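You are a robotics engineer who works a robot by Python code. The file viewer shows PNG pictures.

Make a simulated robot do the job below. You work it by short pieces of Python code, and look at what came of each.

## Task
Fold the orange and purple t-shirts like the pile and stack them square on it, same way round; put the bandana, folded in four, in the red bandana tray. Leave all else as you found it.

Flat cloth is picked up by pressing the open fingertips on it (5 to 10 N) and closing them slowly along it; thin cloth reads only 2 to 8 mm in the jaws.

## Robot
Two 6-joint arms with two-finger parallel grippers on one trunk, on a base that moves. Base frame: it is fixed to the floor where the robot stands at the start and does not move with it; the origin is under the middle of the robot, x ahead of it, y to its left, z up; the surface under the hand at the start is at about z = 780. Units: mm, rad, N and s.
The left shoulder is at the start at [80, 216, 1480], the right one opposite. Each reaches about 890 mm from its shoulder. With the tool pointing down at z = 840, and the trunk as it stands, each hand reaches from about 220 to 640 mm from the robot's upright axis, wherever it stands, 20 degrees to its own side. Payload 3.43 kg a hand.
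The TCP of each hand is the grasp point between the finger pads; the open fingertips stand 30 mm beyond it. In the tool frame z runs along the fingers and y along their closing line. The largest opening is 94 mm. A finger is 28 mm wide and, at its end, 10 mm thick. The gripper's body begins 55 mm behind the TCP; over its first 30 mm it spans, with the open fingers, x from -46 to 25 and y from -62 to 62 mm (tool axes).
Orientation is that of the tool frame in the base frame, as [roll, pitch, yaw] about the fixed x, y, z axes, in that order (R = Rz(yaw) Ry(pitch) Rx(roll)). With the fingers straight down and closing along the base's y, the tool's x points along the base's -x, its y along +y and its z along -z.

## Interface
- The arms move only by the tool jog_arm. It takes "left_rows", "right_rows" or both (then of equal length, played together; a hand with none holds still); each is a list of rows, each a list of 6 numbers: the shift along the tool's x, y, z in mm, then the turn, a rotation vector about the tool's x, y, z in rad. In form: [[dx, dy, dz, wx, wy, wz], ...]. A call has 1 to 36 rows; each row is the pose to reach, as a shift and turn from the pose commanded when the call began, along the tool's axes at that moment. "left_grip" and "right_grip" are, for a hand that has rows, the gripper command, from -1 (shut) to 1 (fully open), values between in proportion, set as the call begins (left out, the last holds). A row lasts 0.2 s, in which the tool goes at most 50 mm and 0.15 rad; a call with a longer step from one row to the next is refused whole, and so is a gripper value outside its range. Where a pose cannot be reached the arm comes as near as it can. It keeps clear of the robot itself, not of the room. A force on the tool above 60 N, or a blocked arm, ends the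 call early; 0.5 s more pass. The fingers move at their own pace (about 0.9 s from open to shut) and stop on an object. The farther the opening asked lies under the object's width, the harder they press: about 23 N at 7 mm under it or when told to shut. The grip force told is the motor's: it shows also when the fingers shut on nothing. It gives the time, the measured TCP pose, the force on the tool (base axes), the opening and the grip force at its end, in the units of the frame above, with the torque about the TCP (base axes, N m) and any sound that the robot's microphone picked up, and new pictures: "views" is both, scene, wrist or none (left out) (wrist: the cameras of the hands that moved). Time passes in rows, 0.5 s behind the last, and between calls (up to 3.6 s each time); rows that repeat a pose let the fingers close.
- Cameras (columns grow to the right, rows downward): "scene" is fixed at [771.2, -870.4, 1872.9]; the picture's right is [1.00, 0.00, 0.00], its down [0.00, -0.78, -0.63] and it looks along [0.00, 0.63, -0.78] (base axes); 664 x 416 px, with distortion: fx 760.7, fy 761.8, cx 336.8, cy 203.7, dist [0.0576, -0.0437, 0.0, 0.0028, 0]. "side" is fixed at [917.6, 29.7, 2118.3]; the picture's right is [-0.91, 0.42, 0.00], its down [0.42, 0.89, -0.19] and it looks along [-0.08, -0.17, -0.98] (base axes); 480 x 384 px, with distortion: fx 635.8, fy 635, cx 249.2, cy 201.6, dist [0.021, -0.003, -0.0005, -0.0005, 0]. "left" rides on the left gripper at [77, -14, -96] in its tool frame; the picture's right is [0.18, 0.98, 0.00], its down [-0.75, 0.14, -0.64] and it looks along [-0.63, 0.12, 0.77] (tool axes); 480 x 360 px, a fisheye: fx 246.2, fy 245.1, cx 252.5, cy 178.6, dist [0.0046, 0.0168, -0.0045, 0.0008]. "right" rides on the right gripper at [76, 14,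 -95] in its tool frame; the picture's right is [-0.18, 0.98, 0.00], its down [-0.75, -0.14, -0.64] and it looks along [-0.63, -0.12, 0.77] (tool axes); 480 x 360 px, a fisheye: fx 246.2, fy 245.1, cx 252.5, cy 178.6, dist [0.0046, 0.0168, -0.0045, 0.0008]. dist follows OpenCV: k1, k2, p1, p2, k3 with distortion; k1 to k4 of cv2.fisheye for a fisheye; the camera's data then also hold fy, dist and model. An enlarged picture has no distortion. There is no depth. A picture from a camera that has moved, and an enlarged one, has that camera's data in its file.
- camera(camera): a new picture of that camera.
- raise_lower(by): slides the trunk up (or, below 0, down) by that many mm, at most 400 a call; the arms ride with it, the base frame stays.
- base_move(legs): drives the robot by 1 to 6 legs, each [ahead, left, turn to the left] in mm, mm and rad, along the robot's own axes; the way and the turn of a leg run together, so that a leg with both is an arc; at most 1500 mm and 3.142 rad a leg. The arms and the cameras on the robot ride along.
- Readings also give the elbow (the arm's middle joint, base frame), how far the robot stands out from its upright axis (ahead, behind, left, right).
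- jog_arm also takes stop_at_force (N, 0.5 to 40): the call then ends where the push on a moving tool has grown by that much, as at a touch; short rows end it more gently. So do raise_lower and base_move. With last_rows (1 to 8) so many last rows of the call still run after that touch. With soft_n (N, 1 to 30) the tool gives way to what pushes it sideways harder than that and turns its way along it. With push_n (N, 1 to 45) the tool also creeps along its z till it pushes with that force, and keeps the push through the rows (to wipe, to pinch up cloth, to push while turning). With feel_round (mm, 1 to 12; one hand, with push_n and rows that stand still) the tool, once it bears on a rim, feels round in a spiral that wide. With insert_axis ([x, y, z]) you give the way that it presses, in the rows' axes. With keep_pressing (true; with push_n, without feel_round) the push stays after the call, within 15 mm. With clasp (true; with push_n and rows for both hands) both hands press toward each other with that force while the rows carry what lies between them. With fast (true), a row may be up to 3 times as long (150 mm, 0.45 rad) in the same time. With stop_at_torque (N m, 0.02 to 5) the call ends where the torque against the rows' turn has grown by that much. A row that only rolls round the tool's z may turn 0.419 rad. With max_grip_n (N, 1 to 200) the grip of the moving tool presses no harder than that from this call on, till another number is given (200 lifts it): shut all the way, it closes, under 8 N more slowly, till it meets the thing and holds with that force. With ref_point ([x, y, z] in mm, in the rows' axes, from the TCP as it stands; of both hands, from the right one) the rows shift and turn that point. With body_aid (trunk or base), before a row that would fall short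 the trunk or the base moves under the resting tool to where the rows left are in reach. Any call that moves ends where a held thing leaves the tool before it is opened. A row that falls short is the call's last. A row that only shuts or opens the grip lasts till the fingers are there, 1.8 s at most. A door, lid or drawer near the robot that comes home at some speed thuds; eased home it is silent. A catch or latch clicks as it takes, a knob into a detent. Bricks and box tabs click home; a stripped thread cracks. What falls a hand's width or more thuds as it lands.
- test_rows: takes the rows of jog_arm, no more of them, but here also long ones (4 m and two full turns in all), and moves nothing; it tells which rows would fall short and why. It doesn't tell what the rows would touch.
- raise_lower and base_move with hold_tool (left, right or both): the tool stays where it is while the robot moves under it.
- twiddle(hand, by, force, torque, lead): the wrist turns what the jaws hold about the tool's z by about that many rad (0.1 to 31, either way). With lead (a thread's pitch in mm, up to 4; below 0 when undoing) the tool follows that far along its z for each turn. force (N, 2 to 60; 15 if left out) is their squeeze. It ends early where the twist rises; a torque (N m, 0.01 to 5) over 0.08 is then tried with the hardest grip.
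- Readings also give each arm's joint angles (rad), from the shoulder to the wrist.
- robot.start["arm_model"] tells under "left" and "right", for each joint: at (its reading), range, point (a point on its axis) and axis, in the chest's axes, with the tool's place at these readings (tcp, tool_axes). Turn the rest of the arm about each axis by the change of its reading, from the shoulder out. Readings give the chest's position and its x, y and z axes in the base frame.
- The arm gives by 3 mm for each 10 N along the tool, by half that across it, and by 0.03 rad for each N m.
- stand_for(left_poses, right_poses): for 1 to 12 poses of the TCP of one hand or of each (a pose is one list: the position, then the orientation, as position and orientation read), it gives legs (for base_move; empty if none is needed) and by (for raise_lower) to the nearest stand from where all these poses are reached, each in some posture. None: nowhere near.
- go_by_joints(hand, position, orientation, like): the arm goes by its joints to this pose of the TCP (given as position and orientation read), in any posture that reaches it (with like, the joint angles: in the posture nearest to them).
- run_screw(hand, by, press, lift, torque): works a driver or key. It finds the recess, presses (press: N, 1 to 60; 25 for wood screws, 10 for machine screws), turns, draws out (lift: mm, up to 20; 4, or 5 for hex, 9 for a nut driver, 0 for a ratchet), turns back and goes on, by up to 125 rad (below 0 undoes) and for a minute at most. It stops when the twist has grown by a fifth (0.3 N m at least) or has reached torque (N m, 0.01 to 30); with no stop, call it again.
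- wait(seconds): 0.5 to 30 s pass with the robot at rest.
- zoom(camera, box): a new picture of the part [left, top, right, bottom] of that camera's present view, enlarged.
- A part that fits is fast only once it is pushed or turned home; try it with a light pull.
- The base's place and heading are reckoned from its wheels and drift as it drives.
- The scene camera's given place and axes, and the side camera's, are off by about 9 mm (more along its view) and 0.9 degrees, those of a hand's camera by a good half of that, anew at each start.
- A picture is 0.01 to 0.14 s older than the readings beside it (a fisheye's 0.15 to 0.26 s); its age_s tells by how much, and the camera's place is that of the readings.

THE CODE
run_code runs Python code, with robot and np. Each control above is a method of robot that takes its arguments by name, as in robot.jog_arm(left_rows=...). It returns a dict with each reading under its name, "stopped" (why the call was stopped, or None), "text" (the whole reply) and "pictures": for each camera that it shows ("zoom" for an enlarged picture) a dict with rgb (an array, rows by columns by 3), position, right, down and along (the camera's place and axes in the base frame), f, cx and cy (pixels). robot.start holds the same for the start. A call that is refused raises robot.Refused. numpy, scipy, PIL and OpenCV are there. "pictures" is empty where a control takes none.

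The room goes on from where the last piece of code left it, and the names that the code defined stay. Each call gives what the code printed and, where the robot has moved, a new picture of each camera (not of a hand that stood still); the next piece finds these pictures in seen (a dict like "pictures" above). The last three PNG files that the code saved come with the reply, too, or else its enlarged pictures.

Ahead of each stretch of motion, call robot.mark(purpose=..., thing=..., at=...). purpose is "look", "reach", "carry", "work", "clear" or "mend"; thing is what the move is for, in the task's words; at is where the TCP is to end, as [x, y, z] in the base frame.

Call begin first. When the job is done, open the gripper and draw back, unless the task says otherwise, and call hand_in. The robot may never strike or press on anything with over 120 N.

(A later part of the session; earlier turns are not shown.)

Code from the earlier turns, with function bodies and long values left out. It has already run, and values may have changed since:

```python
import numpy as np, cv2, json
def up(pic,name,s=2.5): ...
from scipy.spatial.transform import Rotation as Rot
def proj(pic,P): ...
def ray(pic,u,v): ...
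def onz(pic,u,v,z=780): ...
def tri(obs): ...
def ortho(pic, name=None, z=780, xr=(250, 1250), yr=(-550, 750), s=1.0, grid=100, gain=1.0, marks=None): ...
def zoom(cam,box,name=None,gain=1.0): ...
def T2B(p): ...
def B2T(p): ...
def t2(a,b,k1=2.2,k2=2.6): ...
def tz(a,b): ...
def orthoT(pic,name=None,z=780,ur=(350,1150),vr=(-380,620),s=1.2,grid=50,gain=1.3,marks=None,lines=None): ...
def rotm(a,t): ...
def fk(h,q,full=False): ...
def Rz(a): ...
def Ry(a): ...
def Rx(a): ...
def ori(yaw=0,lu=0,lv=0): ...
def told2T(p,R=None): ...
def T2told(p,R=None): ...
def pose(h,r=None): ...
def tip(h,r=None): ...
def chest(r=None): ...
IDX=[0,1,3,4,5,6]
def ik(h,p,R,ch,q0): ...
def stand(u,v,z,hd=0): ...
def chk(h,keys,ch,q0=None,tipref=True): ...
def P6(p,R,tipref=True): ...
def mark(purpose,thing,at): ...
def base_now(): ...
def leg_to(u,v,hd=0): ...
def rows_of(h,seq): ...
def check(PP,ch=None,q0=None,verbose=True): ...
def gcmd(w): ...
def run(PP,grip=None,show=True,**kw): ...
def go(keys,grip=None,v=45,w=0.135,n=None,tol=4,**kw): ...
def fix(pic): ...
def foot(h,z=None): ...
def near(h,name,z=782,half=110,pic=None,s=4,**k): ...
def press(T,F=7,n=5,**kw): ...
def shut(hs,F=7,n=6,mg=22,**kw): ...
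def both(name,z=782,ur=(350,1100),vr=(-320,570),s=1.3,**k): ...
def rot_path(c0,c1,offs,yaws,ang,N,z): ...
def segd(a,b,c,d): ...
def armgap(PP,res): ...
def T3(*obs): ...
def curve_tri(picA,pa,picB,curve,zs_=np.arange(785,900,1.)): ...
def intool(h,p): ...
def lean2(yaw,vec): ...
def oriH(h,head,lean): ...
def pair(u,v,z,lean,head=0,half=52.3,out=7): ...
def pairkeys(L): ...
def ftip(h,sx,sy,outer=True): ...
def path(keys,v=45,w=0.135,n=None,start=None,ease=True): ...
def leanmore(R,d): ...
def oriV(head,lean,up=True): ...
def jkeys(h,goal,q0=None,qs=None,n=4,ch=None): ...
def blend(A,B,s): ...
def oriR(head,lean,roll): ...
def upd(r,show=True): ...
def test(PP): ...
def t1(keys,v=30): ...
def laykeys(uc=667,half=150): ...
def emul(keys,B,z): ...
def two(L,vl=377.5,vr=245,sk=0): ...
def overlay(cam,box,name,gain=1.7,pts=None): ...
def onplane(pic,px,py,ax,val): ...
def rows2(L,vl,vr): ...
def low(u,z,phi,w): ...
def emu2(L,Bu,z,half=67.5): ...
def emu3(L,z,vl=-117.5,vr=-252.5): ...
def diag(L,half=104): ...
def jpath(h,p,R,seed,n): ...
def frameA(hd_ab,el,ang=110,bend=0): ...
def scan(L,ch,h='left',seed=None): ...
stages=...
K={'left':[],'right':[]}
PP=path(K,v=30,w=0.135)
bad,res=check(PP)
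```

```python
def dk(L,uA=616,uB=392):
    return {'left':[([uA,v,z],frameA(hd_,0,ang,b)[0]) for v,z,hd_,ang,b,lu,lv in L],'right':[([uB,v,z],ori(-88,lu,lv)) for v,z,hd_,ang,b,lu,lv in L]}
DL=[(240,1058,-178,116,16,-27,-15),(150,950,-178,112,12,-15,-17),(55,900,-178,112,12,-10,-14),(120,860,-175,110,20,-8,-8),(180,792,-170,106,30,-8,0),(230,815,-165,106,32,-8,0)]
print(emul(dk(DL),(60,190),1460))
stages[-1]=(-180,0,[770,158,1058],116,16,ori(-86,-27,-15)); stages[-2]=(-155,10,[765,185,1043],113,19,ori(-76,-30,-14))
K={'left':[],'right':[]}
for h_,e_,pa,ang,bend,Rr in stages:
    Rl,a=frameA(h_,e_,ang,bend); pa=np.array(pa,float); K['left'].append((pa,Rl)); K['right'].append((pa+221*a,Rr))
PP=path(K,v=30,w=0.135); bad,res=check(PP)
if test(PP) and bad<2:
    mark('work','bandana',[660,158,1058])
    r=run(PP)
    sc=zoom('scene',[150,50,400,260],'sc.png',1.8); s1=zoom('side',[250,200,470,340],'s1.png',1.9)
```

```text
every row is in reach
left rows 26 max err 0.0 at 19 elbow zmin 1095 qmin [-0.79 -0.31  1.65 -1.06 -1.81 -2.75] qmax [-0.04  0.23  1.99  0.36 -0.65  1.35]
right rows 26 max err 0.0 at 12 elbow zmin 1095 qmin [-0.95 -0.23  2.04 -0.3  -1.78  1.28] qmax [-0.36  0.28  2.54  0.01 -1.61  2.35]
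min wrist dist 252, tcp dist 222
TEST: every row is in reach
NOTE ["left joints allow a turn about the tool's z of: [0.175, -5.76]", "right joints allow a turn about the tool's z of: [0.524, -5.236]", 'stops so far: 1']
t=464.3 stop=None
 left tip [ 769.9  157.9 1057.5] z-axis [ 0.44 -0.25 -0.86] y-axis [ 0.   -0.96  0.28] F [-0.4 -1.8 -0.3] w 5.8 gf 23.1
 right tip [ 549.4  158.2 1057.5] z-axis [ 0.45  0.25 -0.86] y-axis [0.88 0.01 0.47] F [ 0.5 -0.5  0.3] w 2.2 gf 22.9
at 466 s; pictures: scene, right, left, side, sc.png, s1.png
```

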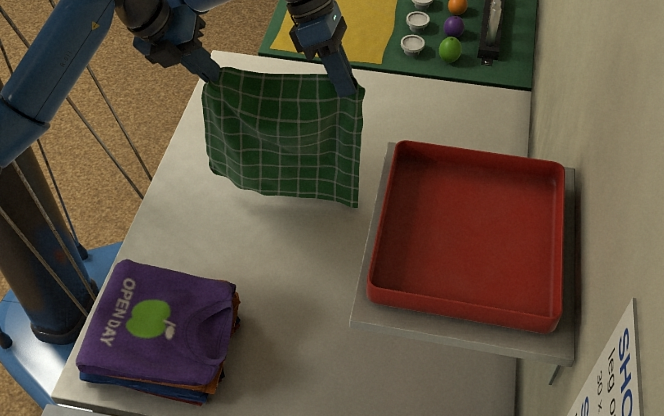

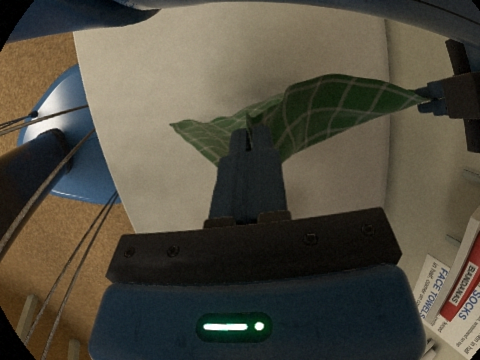

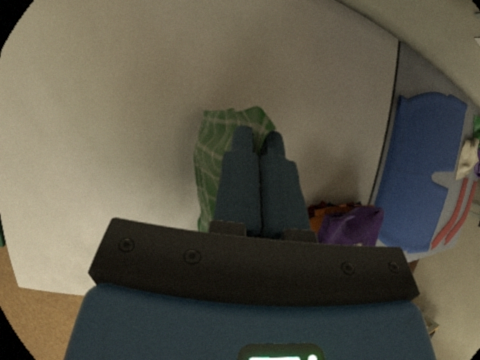

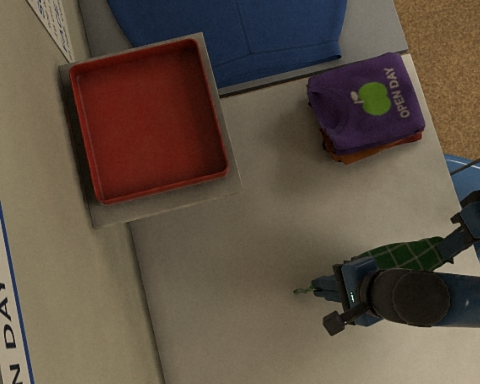

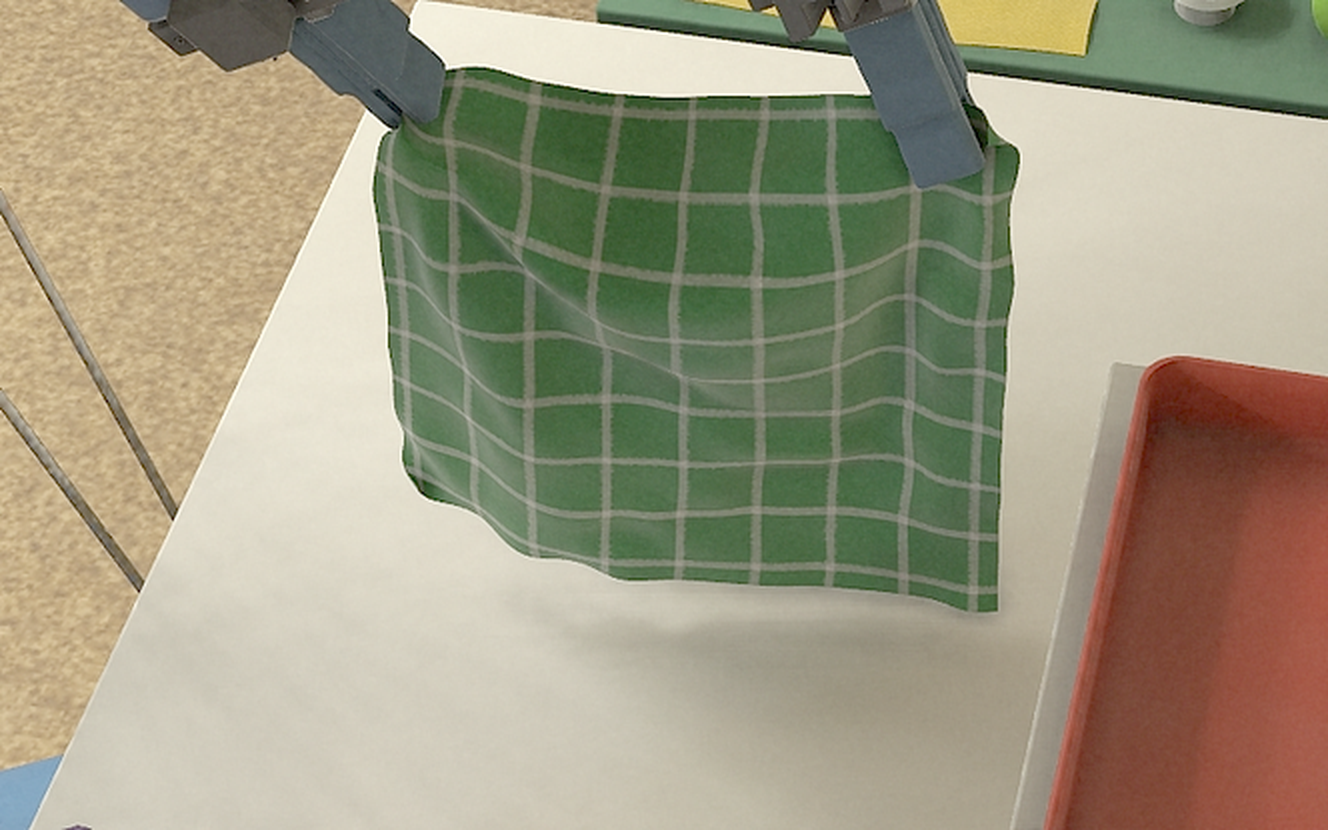

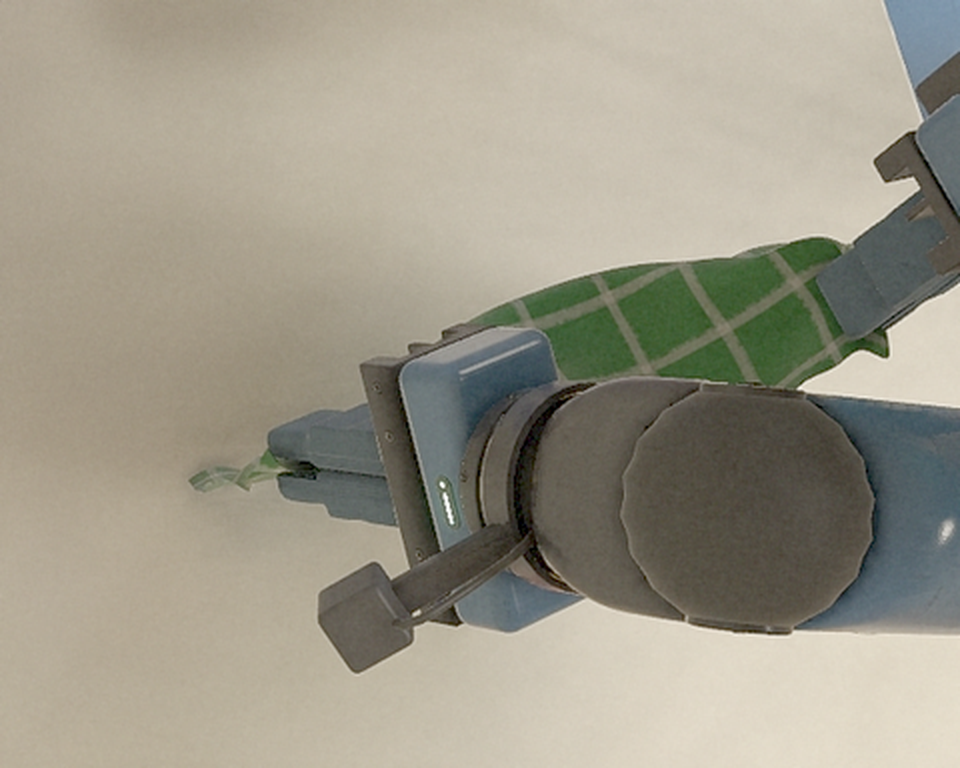

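```python
ra=zoom('right',[150,40,440,200],'ra.png',2.2); RV=fix(ra); la=zoom('left',[180,90,300,210],'la.png',2.2); LV=fix(la)
print('D',T3((sc,998,610),(s1,192,485)))
print('D2',[onplane(sc,998,610,1,v).tolist() for v in (150,160,170)])
print('top line',[onplane(sc,x,y,1,vv).tolist() for x,y,vv in [(460,80,178),(535,97,188),(617,112,190),(692,116,188),(765,115,180),(830,113,172)]])
print('bottom line',[onplane(sc,x,y,1,160).tolist() for x,y in [(535,552),(605,563),(680,565),(753,566),(830,567),(903,577),(974,590)]])
print('A edge',[onplane(sc,x,y,1,158).tolist() for x,y in [(1018,155),(1012,265),(998,610),(950,182),(878,98)]])
```

```text
D (array([794., 152., 789.]), array([3.8, 3.8]))
D2 [[799.0, 150.0, 792.0], [797.0, 160.0, 779.0], [796.0, 170.0, 767.0]]
top line [[565.0, 178.0, 1050.0], [593.0, 188.0, 1037.0], [627.0, 190.0, 1032.0], [659.0, 188.0, 1037.0], [692.0, 180.0, 1050.0], [721.0, 172.0, 1063.0]]
bottom line [[574.0, 160.0, 774.0], [608.0, 160.0, 773.0], [645.0, 160.0, 779.0], [681.0, 160.0, 786.0], [718.0, 160.0, 793.0], [752.0, 160.0, 794.0], [786.0, 160.0, 791.0]]
A edge [[799.0, 158.0, 1066.0], [798.0, 158.0, 1005.0], [797.0, 158.0, 782.0], [772.0, 158.0, 1047.0], [743.0, 158.0, 1086.0]]
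at 471 s; pictures: ra.png, la.png
```

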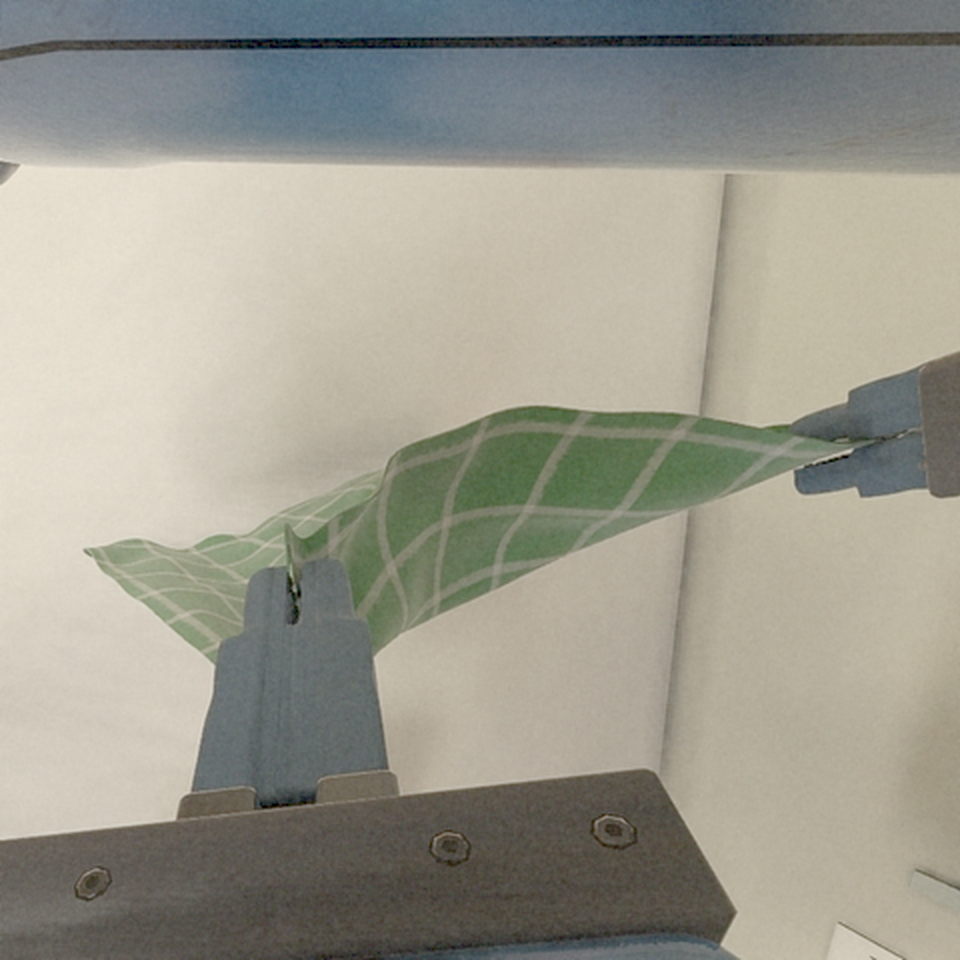

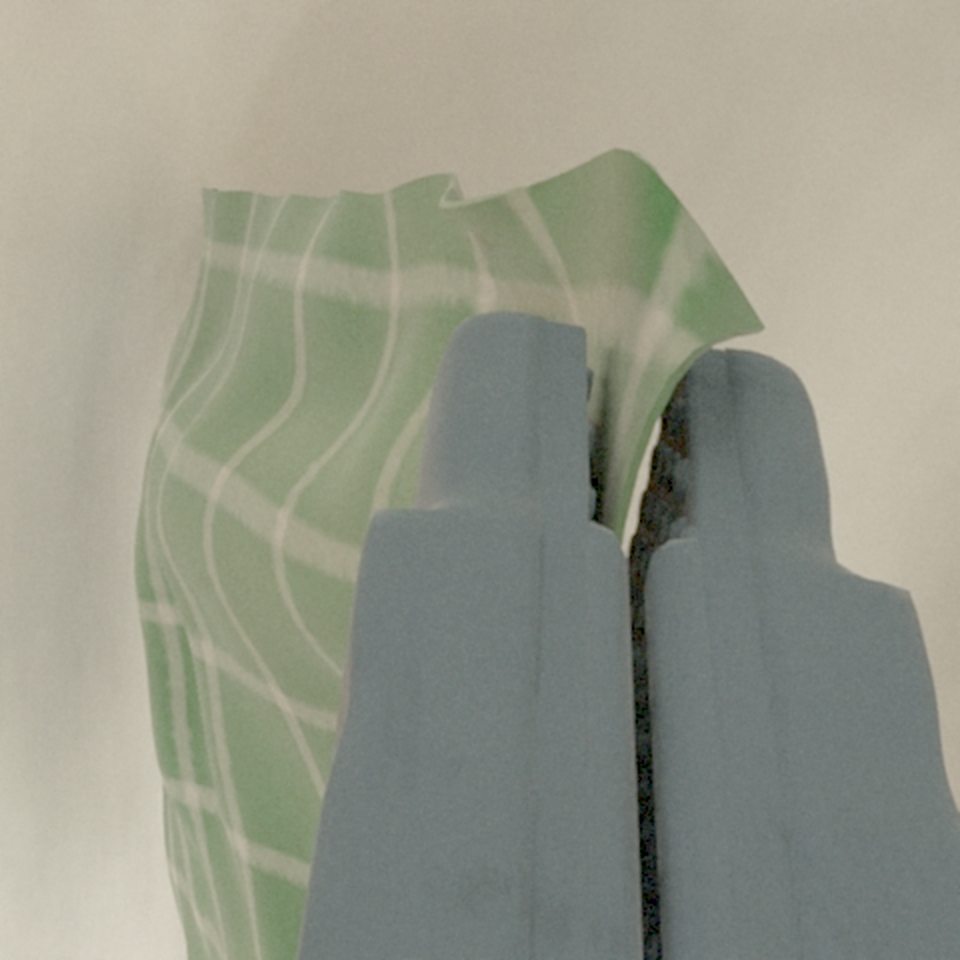

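```python
K={'left':[([770,158,1070],frameA(-180,0,114,16)[0])],'right':[([531,152,1070],ori(-87,-27,-15))]}
PP=path(K,v=8); check(PP)
if test(PP):
    mark('work','bandana',[517,240,1070])
    r=run(PP)
    b=base_now(); r=upd(robot.base_move(legs=[leg_to(b[0]-131,b[1]+85,b[2])])); print(base_now())
    sc=zoom('scene',[50,10,330,240],'sc.png',1.8); overlay('side',[330,220,480,384],'ov1.png'); ra=zoom('right',[150,40,450,200],'ra.png',2.2); RV=fix(ra)
```

```text
left rows 4 max err 0.0 at 2 elbow zmin 1111 qmin [-0.27  0.19  1.99  0.12 -1.74 -2.75] qmax [-0.26  0.22  2.    0.13 -1.68 -2.75]
right rows 4 max err 0.0 at 2 elbow zmin 1096 qmin [-1.   -0.17  2.39 -0.24 -1.77  2.36] qmax [-0.96 -0.15  2.44 -0.23 -1.73  2.39]
min wrist dist 257, tcp dist 225
TEST: every row is in reach
NOTE ["left joints allow a turn about the tool's z of: [0.175, -5.76]", "right joints allow a turn about the tool's z of: [0.524, -5.411]", 'stops so far: 1']
t=476.9 stop=None
 left tip [ 770.1  158.  1070.7] z-axis [ 0.41 -0.26 -0.88] y-axis [-0.   -0.96  0.28] F [ 2.  -1.1  0.3] w 5.8 gf 23.5
 right tip [ 531.2  151.6 1070.6] z-axis [ 0.45  0.25 -0.86] y-axis [ 0.89 -0.01  0.46] F [1.6 0.8 0.4] w 2.2 gf 23.6
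NOTE ['stops so far: 1']
t=479.3 stop=None
 left tip [ 636.6  243.8 1071.1] z-axis [ 0.41 -0.26 -0.88] y-axis [-0.   -0.96  0.28] F [-0.2 -0.5  0.4] w 5.8 gf 22.9
 right tip [ 397.4  238.  1070.8] z-axis [ 0.45  0.25 -0.86] y-axis [ 0.89 -0.01  0.46] F [ 0.9 -0.7  2. ] w 2.2 gf 22.9
[ 81.4256342  196.00248715  -0.98726856]
at 482 s; pictures: scene, right, left, side, sc.png, ov1.png, ra.png
```

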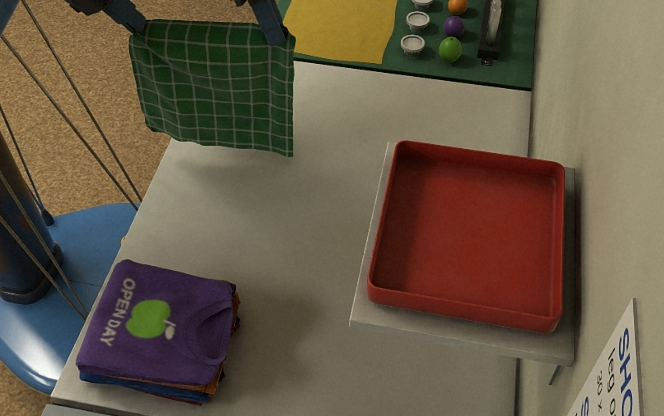

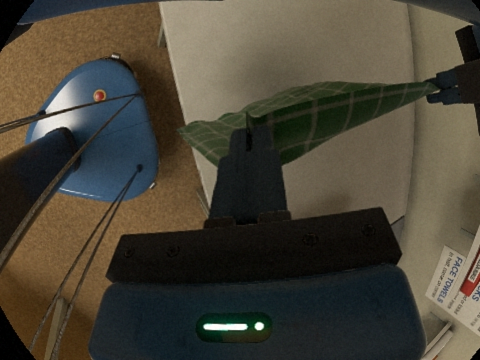

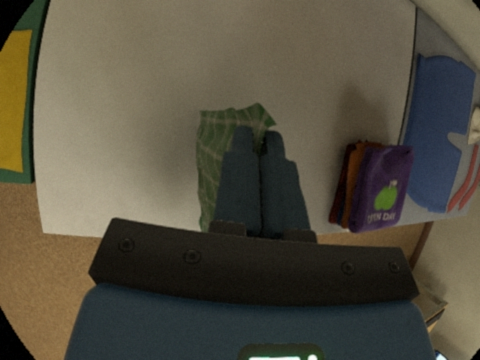

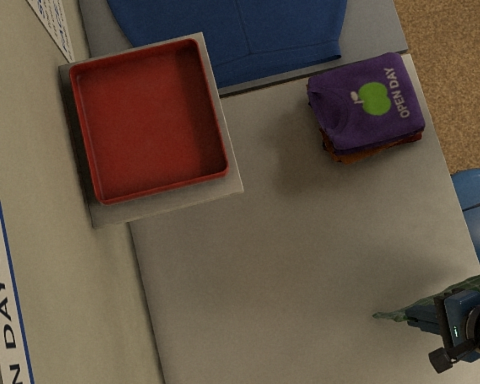

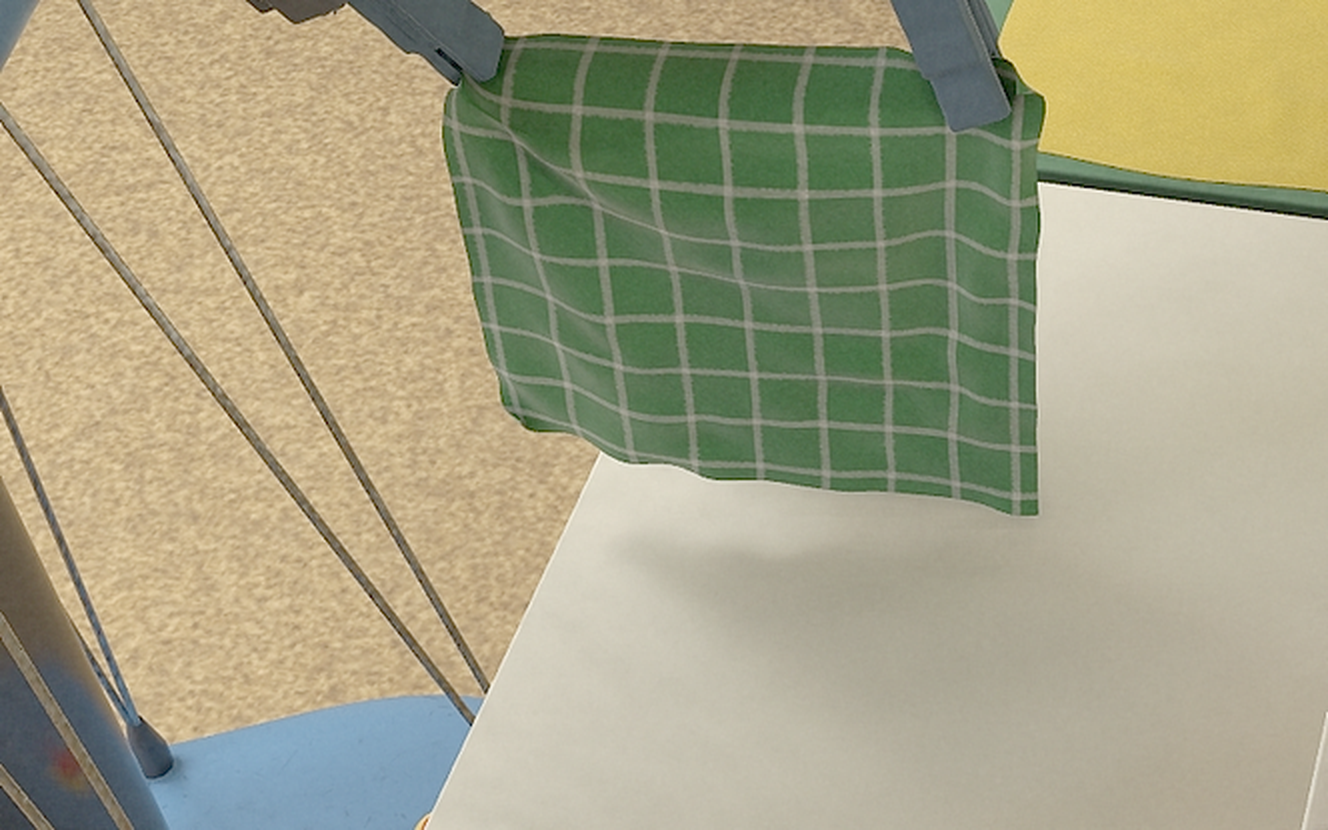

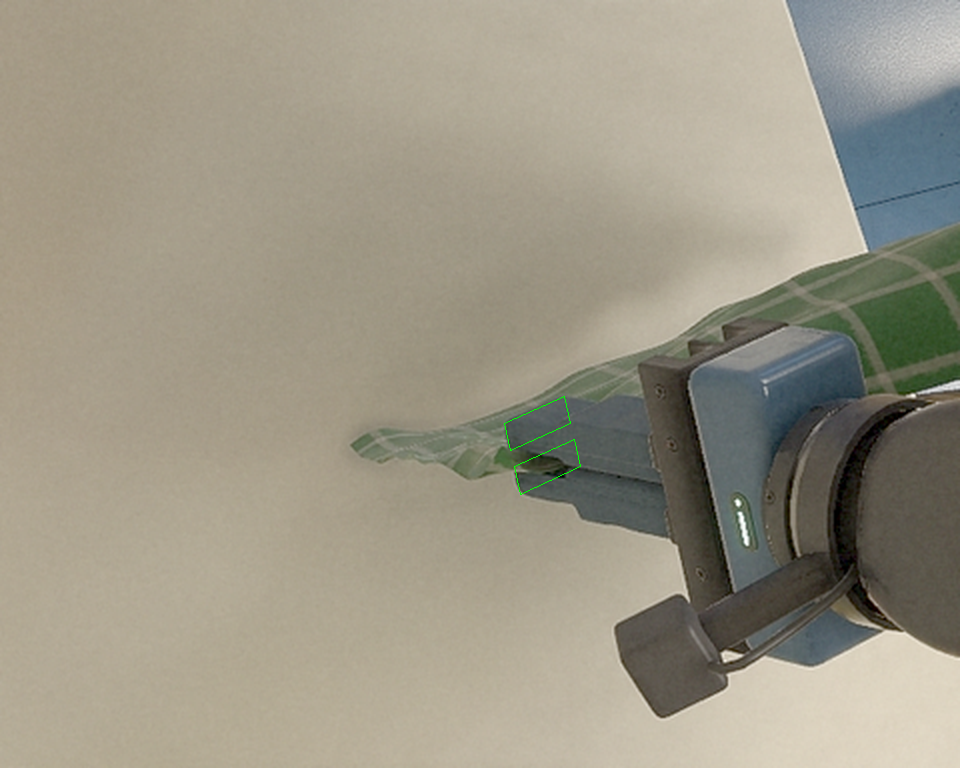

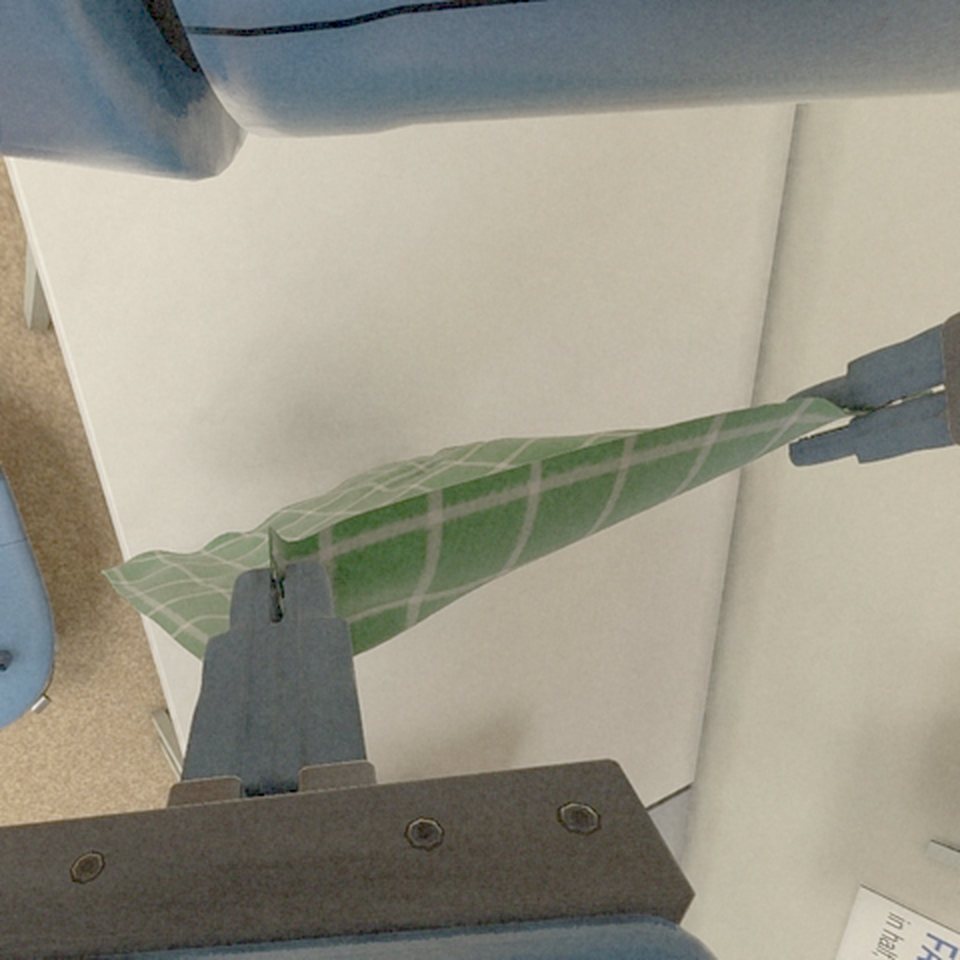

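```python
s1=zoom('side',[330,220,480,384])
print('D',T3((sc,1039,515),(s1,352,446)))
for p in [(503,400),(525,430)]: print('C?',T3((sc,*p),(RV,104,573)))
print('edge',T3((sc,572,433),(RV,200,550)))
print('table edge by right cam',[B2T(onz(RV,x/2,y/2,780)).round().tolist() for x,y in [(120,560),(60,350),(160,670)]])
sc2=zoom('scene',[125,100,185,150],'sc2.png',2.0); ra2=zoom('right',[170,105,230,165],'ra2.png',2.3)
```

```text
D (array([655., 236., 811.]), array([3.5, 3.5]))
C? (array([378., 220., 860.]), array([2.4, 2.4]))
C? (array([383., 218., 840.]), array([6., 6.]))
edge (array([427., 212., 858.]), array([7.8, 7.8]))
table edge by right cam [[396.0, 210.0, 780.0], [399.0, 341.0, 780.0], [399.0, 122.0, 780.0]]
at 488 s; pictures: sc2.png, ra2.png
```

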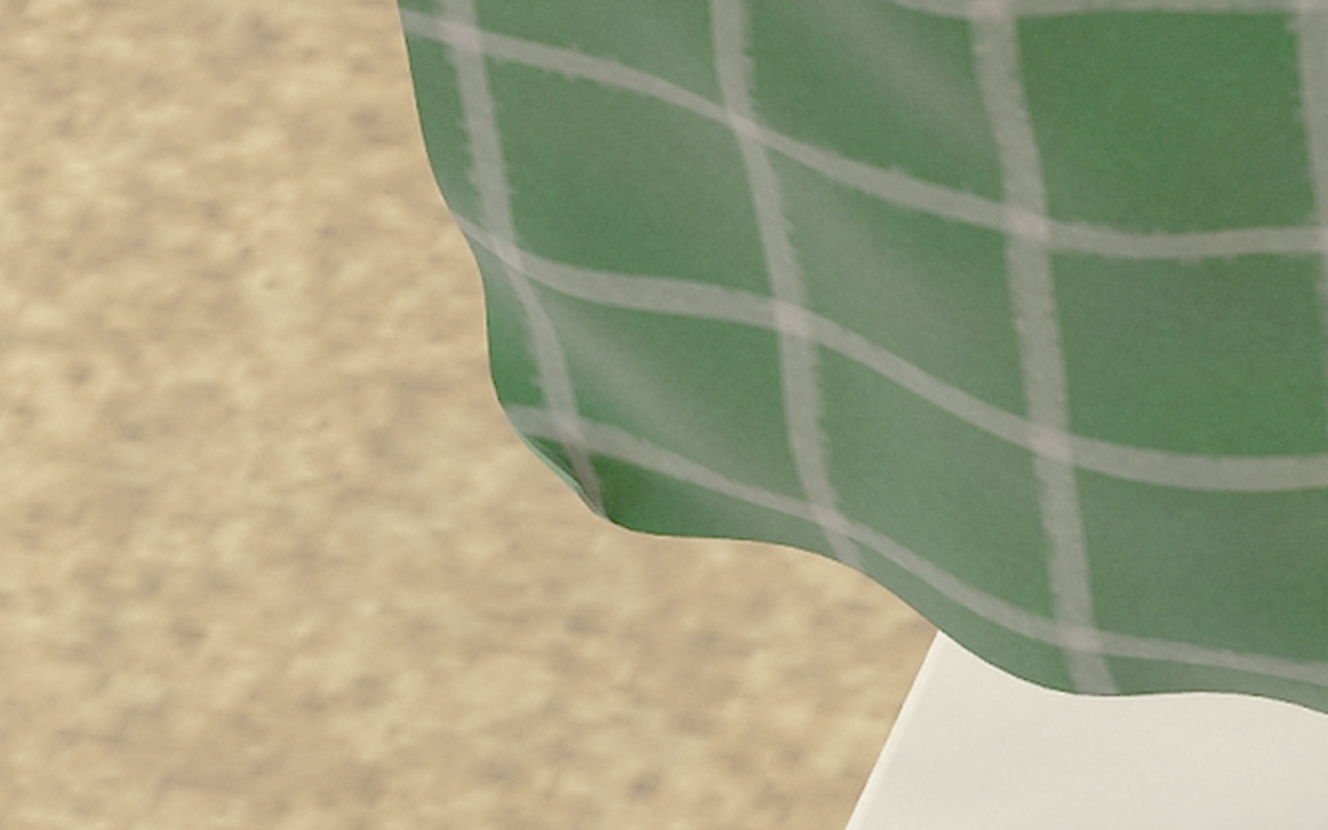

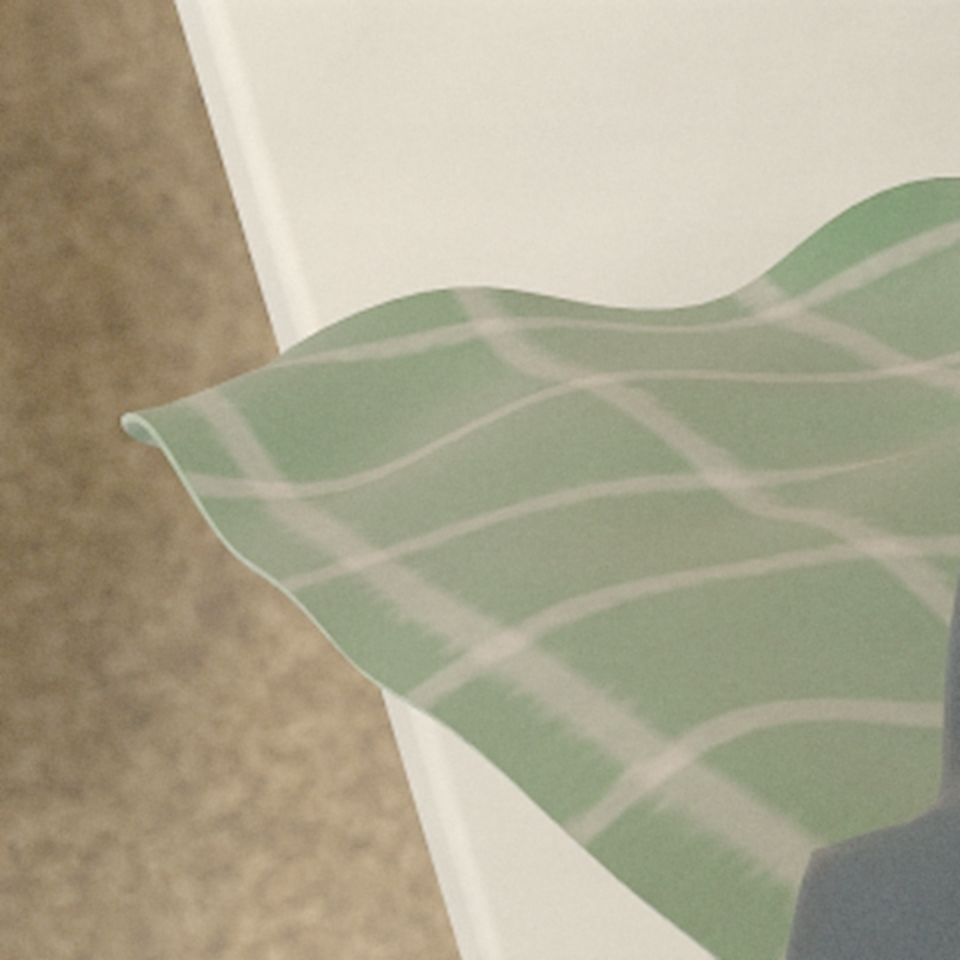

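```python
def dk2(L,uA=627,uB=389):
    return {'left':[([uA,v,z],frameA(hd_,0,ang,b)[0]) for v,z,dz,dv,hd_,ang,b,lu,lv in L],'right':[([uB,v+dv,z+dz],ori(-88,lu,lv)) for v,z,dz,dv,hd_,ang,b,lu,lv in L]}
DL=[(236,1052,-16,-3,-179,113,15,-25,-15),(203,1024,-18,-2,-178,112,13,-21,-16),(128,958,-18,-2,-178,110,11,-14,-17),(42,893,-15,-2,-178,110,10,-9,-14)]
PP=path(dk2(DL),v=[12,20,24,20],w=0.1); bad,res=check(PP)
print([round(np.linalg.norm((a[0]+30*a[1][:,2])-(b[0]+30*b[1][:,2])),1) for a,b in zip(PP['left'],PP['right'])])
if test(PP) and bad<2:
    mark('work','bandana',[508,42,886])
    r=run(PP)
    for c in ('scene','side'): seen[c]=robot.camera(camera=c)['pictures'][c]
    sc=zoom('scene',[80,90,330,270],'sc.png',1.8); s1=zoom('side',[310,190,480,340],'s1.png',1.9); ra=zoom('right',[130,0,450,200],'ra.png',2.2); RV=fix(ra)
```

```text
left rows 16 max err 0.0 at 0 elbow zmin 1111 qmin [-0.7   0.2   1.13 -0.12 -1.74 -2.75] qmax [-0.26  0.44  2.    0.14 -1.2  -2.34]
right rows 16 max err 0.0 at 4 elbow zmin 1097 qmin [-1.01 -0.47  2.09 -0.24 -1.76  1.56] qmax [-0.04 -0.18  2.43  0.24 -1.46  2.44]
min wrist dist 215, tcp dist 233
[np.float64(238.9), np.float64(238.6), np.float64(238.5), np.float64(238.7), np.float64(238.7), np.float64(238.7), np.float64(238.7), np.float64(238.7), np.float64(238.7), np.float64(238.7), np.float64(238.7), np.float64(238.6), np.float64(238.6), np.float64(238.6), np.float64(238.5), np.float64(238.5)]
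TEST: every row is in reach
NOTE ["left joints allow a turn about the tool's z of: [0.524, -5.236]", "right joints allow a turn about the tool's z of: [1.396, -4.538]", 'stops so far: 1']
t=496.2 stop=None
 left tip [628.   40.9 892.6] z-axis [ 0.34 -0.15 -0.93] y-axis [ 0.03 -0.98  0.17] F [-1.4 -1.5  0.5] w 5.8 gf 23.0
 right tip [390.7  38.8 877.4] z-axis [ 0.15  0.24 -0.96] y-axis [0.99 0.01 0.16] F [4.1 0.5 0.9] w 2.2 gf 22.9
at 500 s; pictures: scene, right, left, side, sc.png, s1.png, ra.png
```

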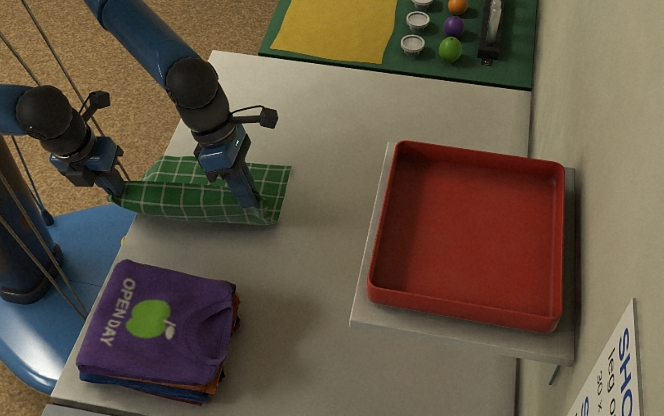

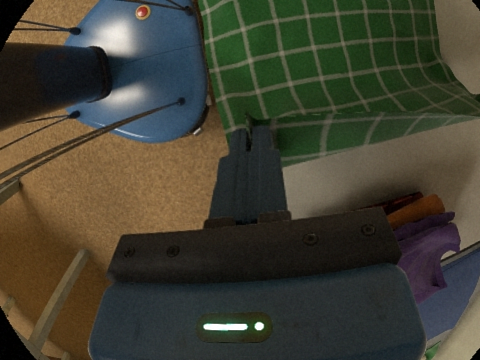

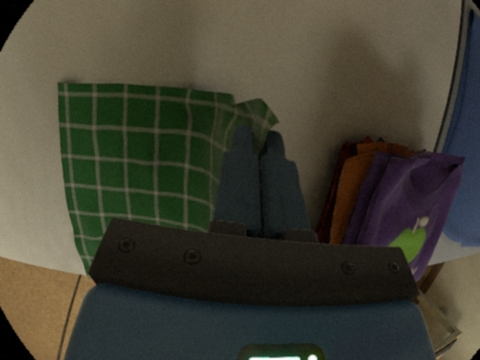

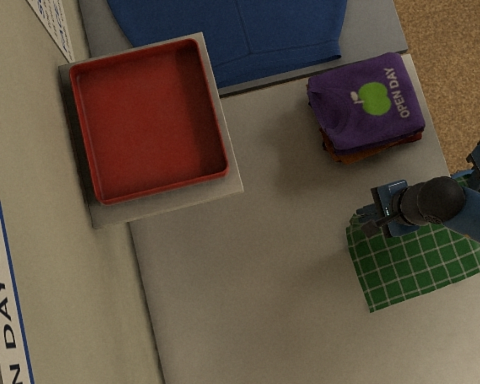

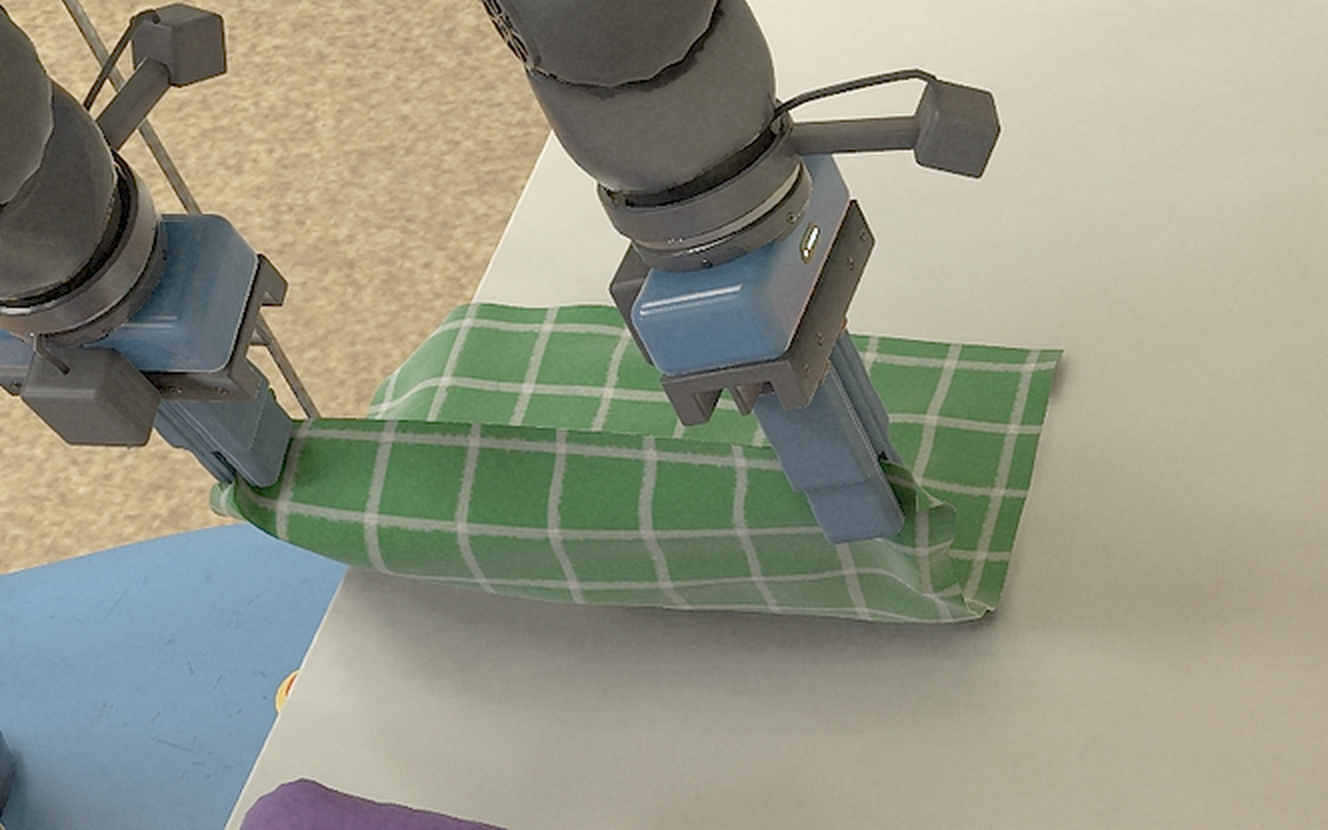

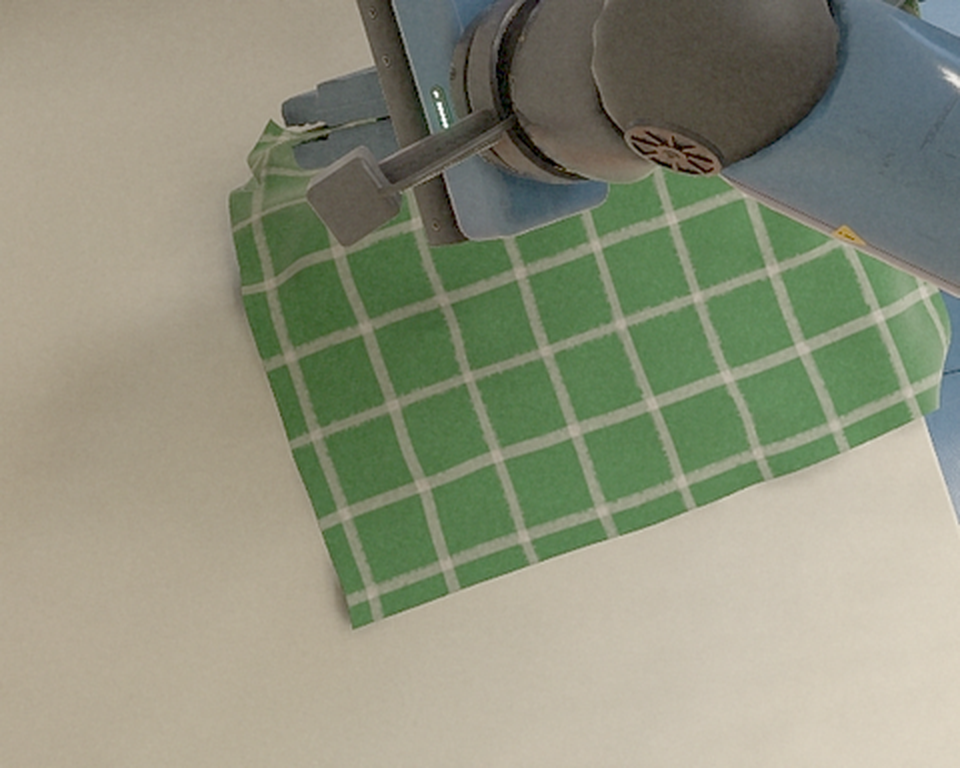

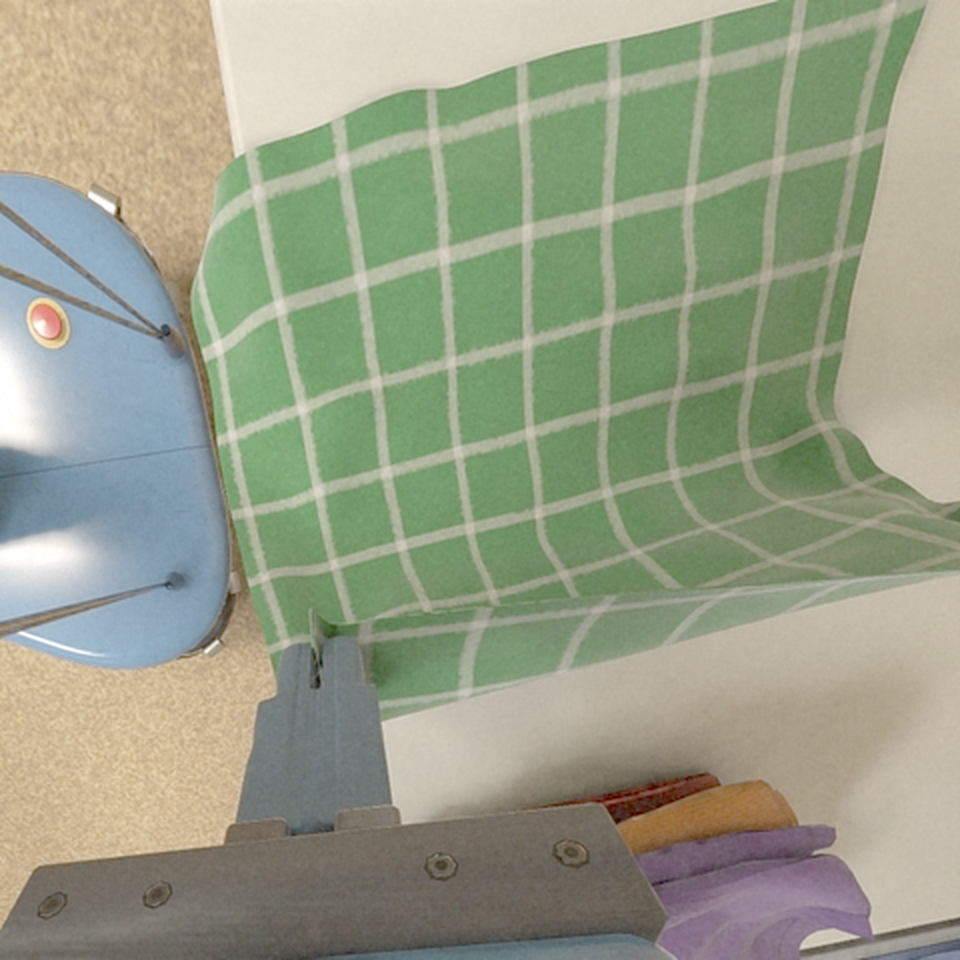

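```python
orthoT(s1,'o1.png',z=782,ur=(340,700),vr=(-20,280),s=2.7,grid=20,gain=1.9)
for nm,p in [('D',(353,629)),('x91',(371,594)),('x21',(905,393)),('e2',(918,419)),('x95',(268,284)),('x25',(848,245)),('x22',(880,315))]: print(nm,B2T(onz(s1,p[0]/2,p[1]/2,782)).round(1))
```

```text
D [648.8 231.1 782. ]
x91 [637.6 219.6 782. ]
x21 [402.  197.8 782. ]
e2 [400.3 209.3 782. ]
x95 [641.7  87.8 782. ]
x25 [405.1 133.7 782. ]
x22 [401.6 164.7 782. ]
at 500 s; pictures: o1.png
```

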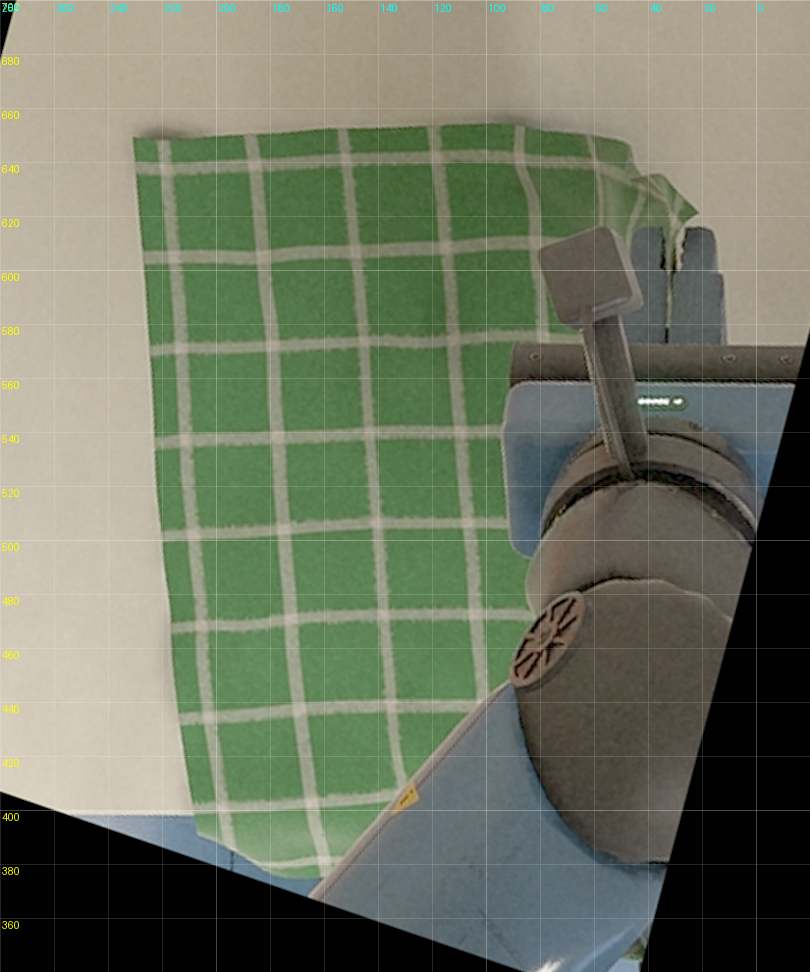

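```python
def dk3(L):
    return {'left':[(pl,frameA(hd_,0,ang,b)[0]) for pl,pr,hd_,ang,b,yw,lu,lv in L],'right':[(pr,ori(yw,lu,lv)) for pl,pr,hd_,ang,b,yw,lu,lv in L]}
DL=[([628,92,895],[390,78,886],-177,109,18,-87,-9,-8),([627,138,880],[389,120,873],-175,108,25,-86,-8,-2),([625.5,178,845],[388,158,838],-173,107,30,-85,-7,5),([624,203,797],[386.5,183,790],-171,106,33,-85,-6,10)]
PP=path(dk3(DL),v=[20,20,20,14],w=0.1); bad,res=check(PP)
print([round(float(np.linalg.norm((a[0]+30*a[1][:,2])-(b[0]+30*b[1][:,2]))),1) for a,b in zip(PP['left'],PP['right'])])
if test(PP) and bad<2:
    mark('work','bandana',[505,193,794])
    r=run(PP)
    sc=zoom('scene',[110,110,330,250],'sc.png',1.8); s1=zoom('side',[330,210,480,340],'s1.png',1.9); la=zoom('left',[130,60,450,250],'la.png',2.2); ra=zoom('right',[170,40,480,230],'ra.png',2.2)
```

```text
left rows 13 max err 0.0 at 10 elbow zmin 1105 qmin [-0.67  0.13  1.15 -0.08 -1.2  -2.91] qmax [-0.23  0.4   1.41  0.52 -0.85 -2.37]
right rows 13 max err 0.0 at 1 elbow zmin 1095 qmin [-0.9  -0.45  1.53 -0.19 -1.58  1.62] qmax [-0.1  -0.08  2.12  0.21 -1.48  2.38]
min wrist dist 203, tcp dist 232
[237.8, 238.1, 238.5, 238.8, 238.8, 238.8, 238.7, 238.5, 238.4, 238.4, 238.4, 238.4, 238.4]
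TEST: every row is in reach
NOTE ["left joints allow a turn about the tool's z of: [0.0, -5.934]", "right joints allow a turn about the tool's z of: [0.524, -5.236]", 'stops so far: 1']
t=507.1 stop=None
 left tip [624.  203.4 796.7] z-axis [ 0.36 -0.47 -0.81] y-axis [ 0.13 -0.83  0.54] F [-0.6 -1.3  0.8] w 5.8 gf 22.6
 right tip [386.3 183.1 789.9] z-axis [ 0.11 -0.18 -0.98] y-axis [0.99 0.1  0.09] F [1.6 0.5 1.4] w 2.2 gf 22.8
at 510 s; pictures: scene, right, left, side, s1.png, la.png, ra.png
```

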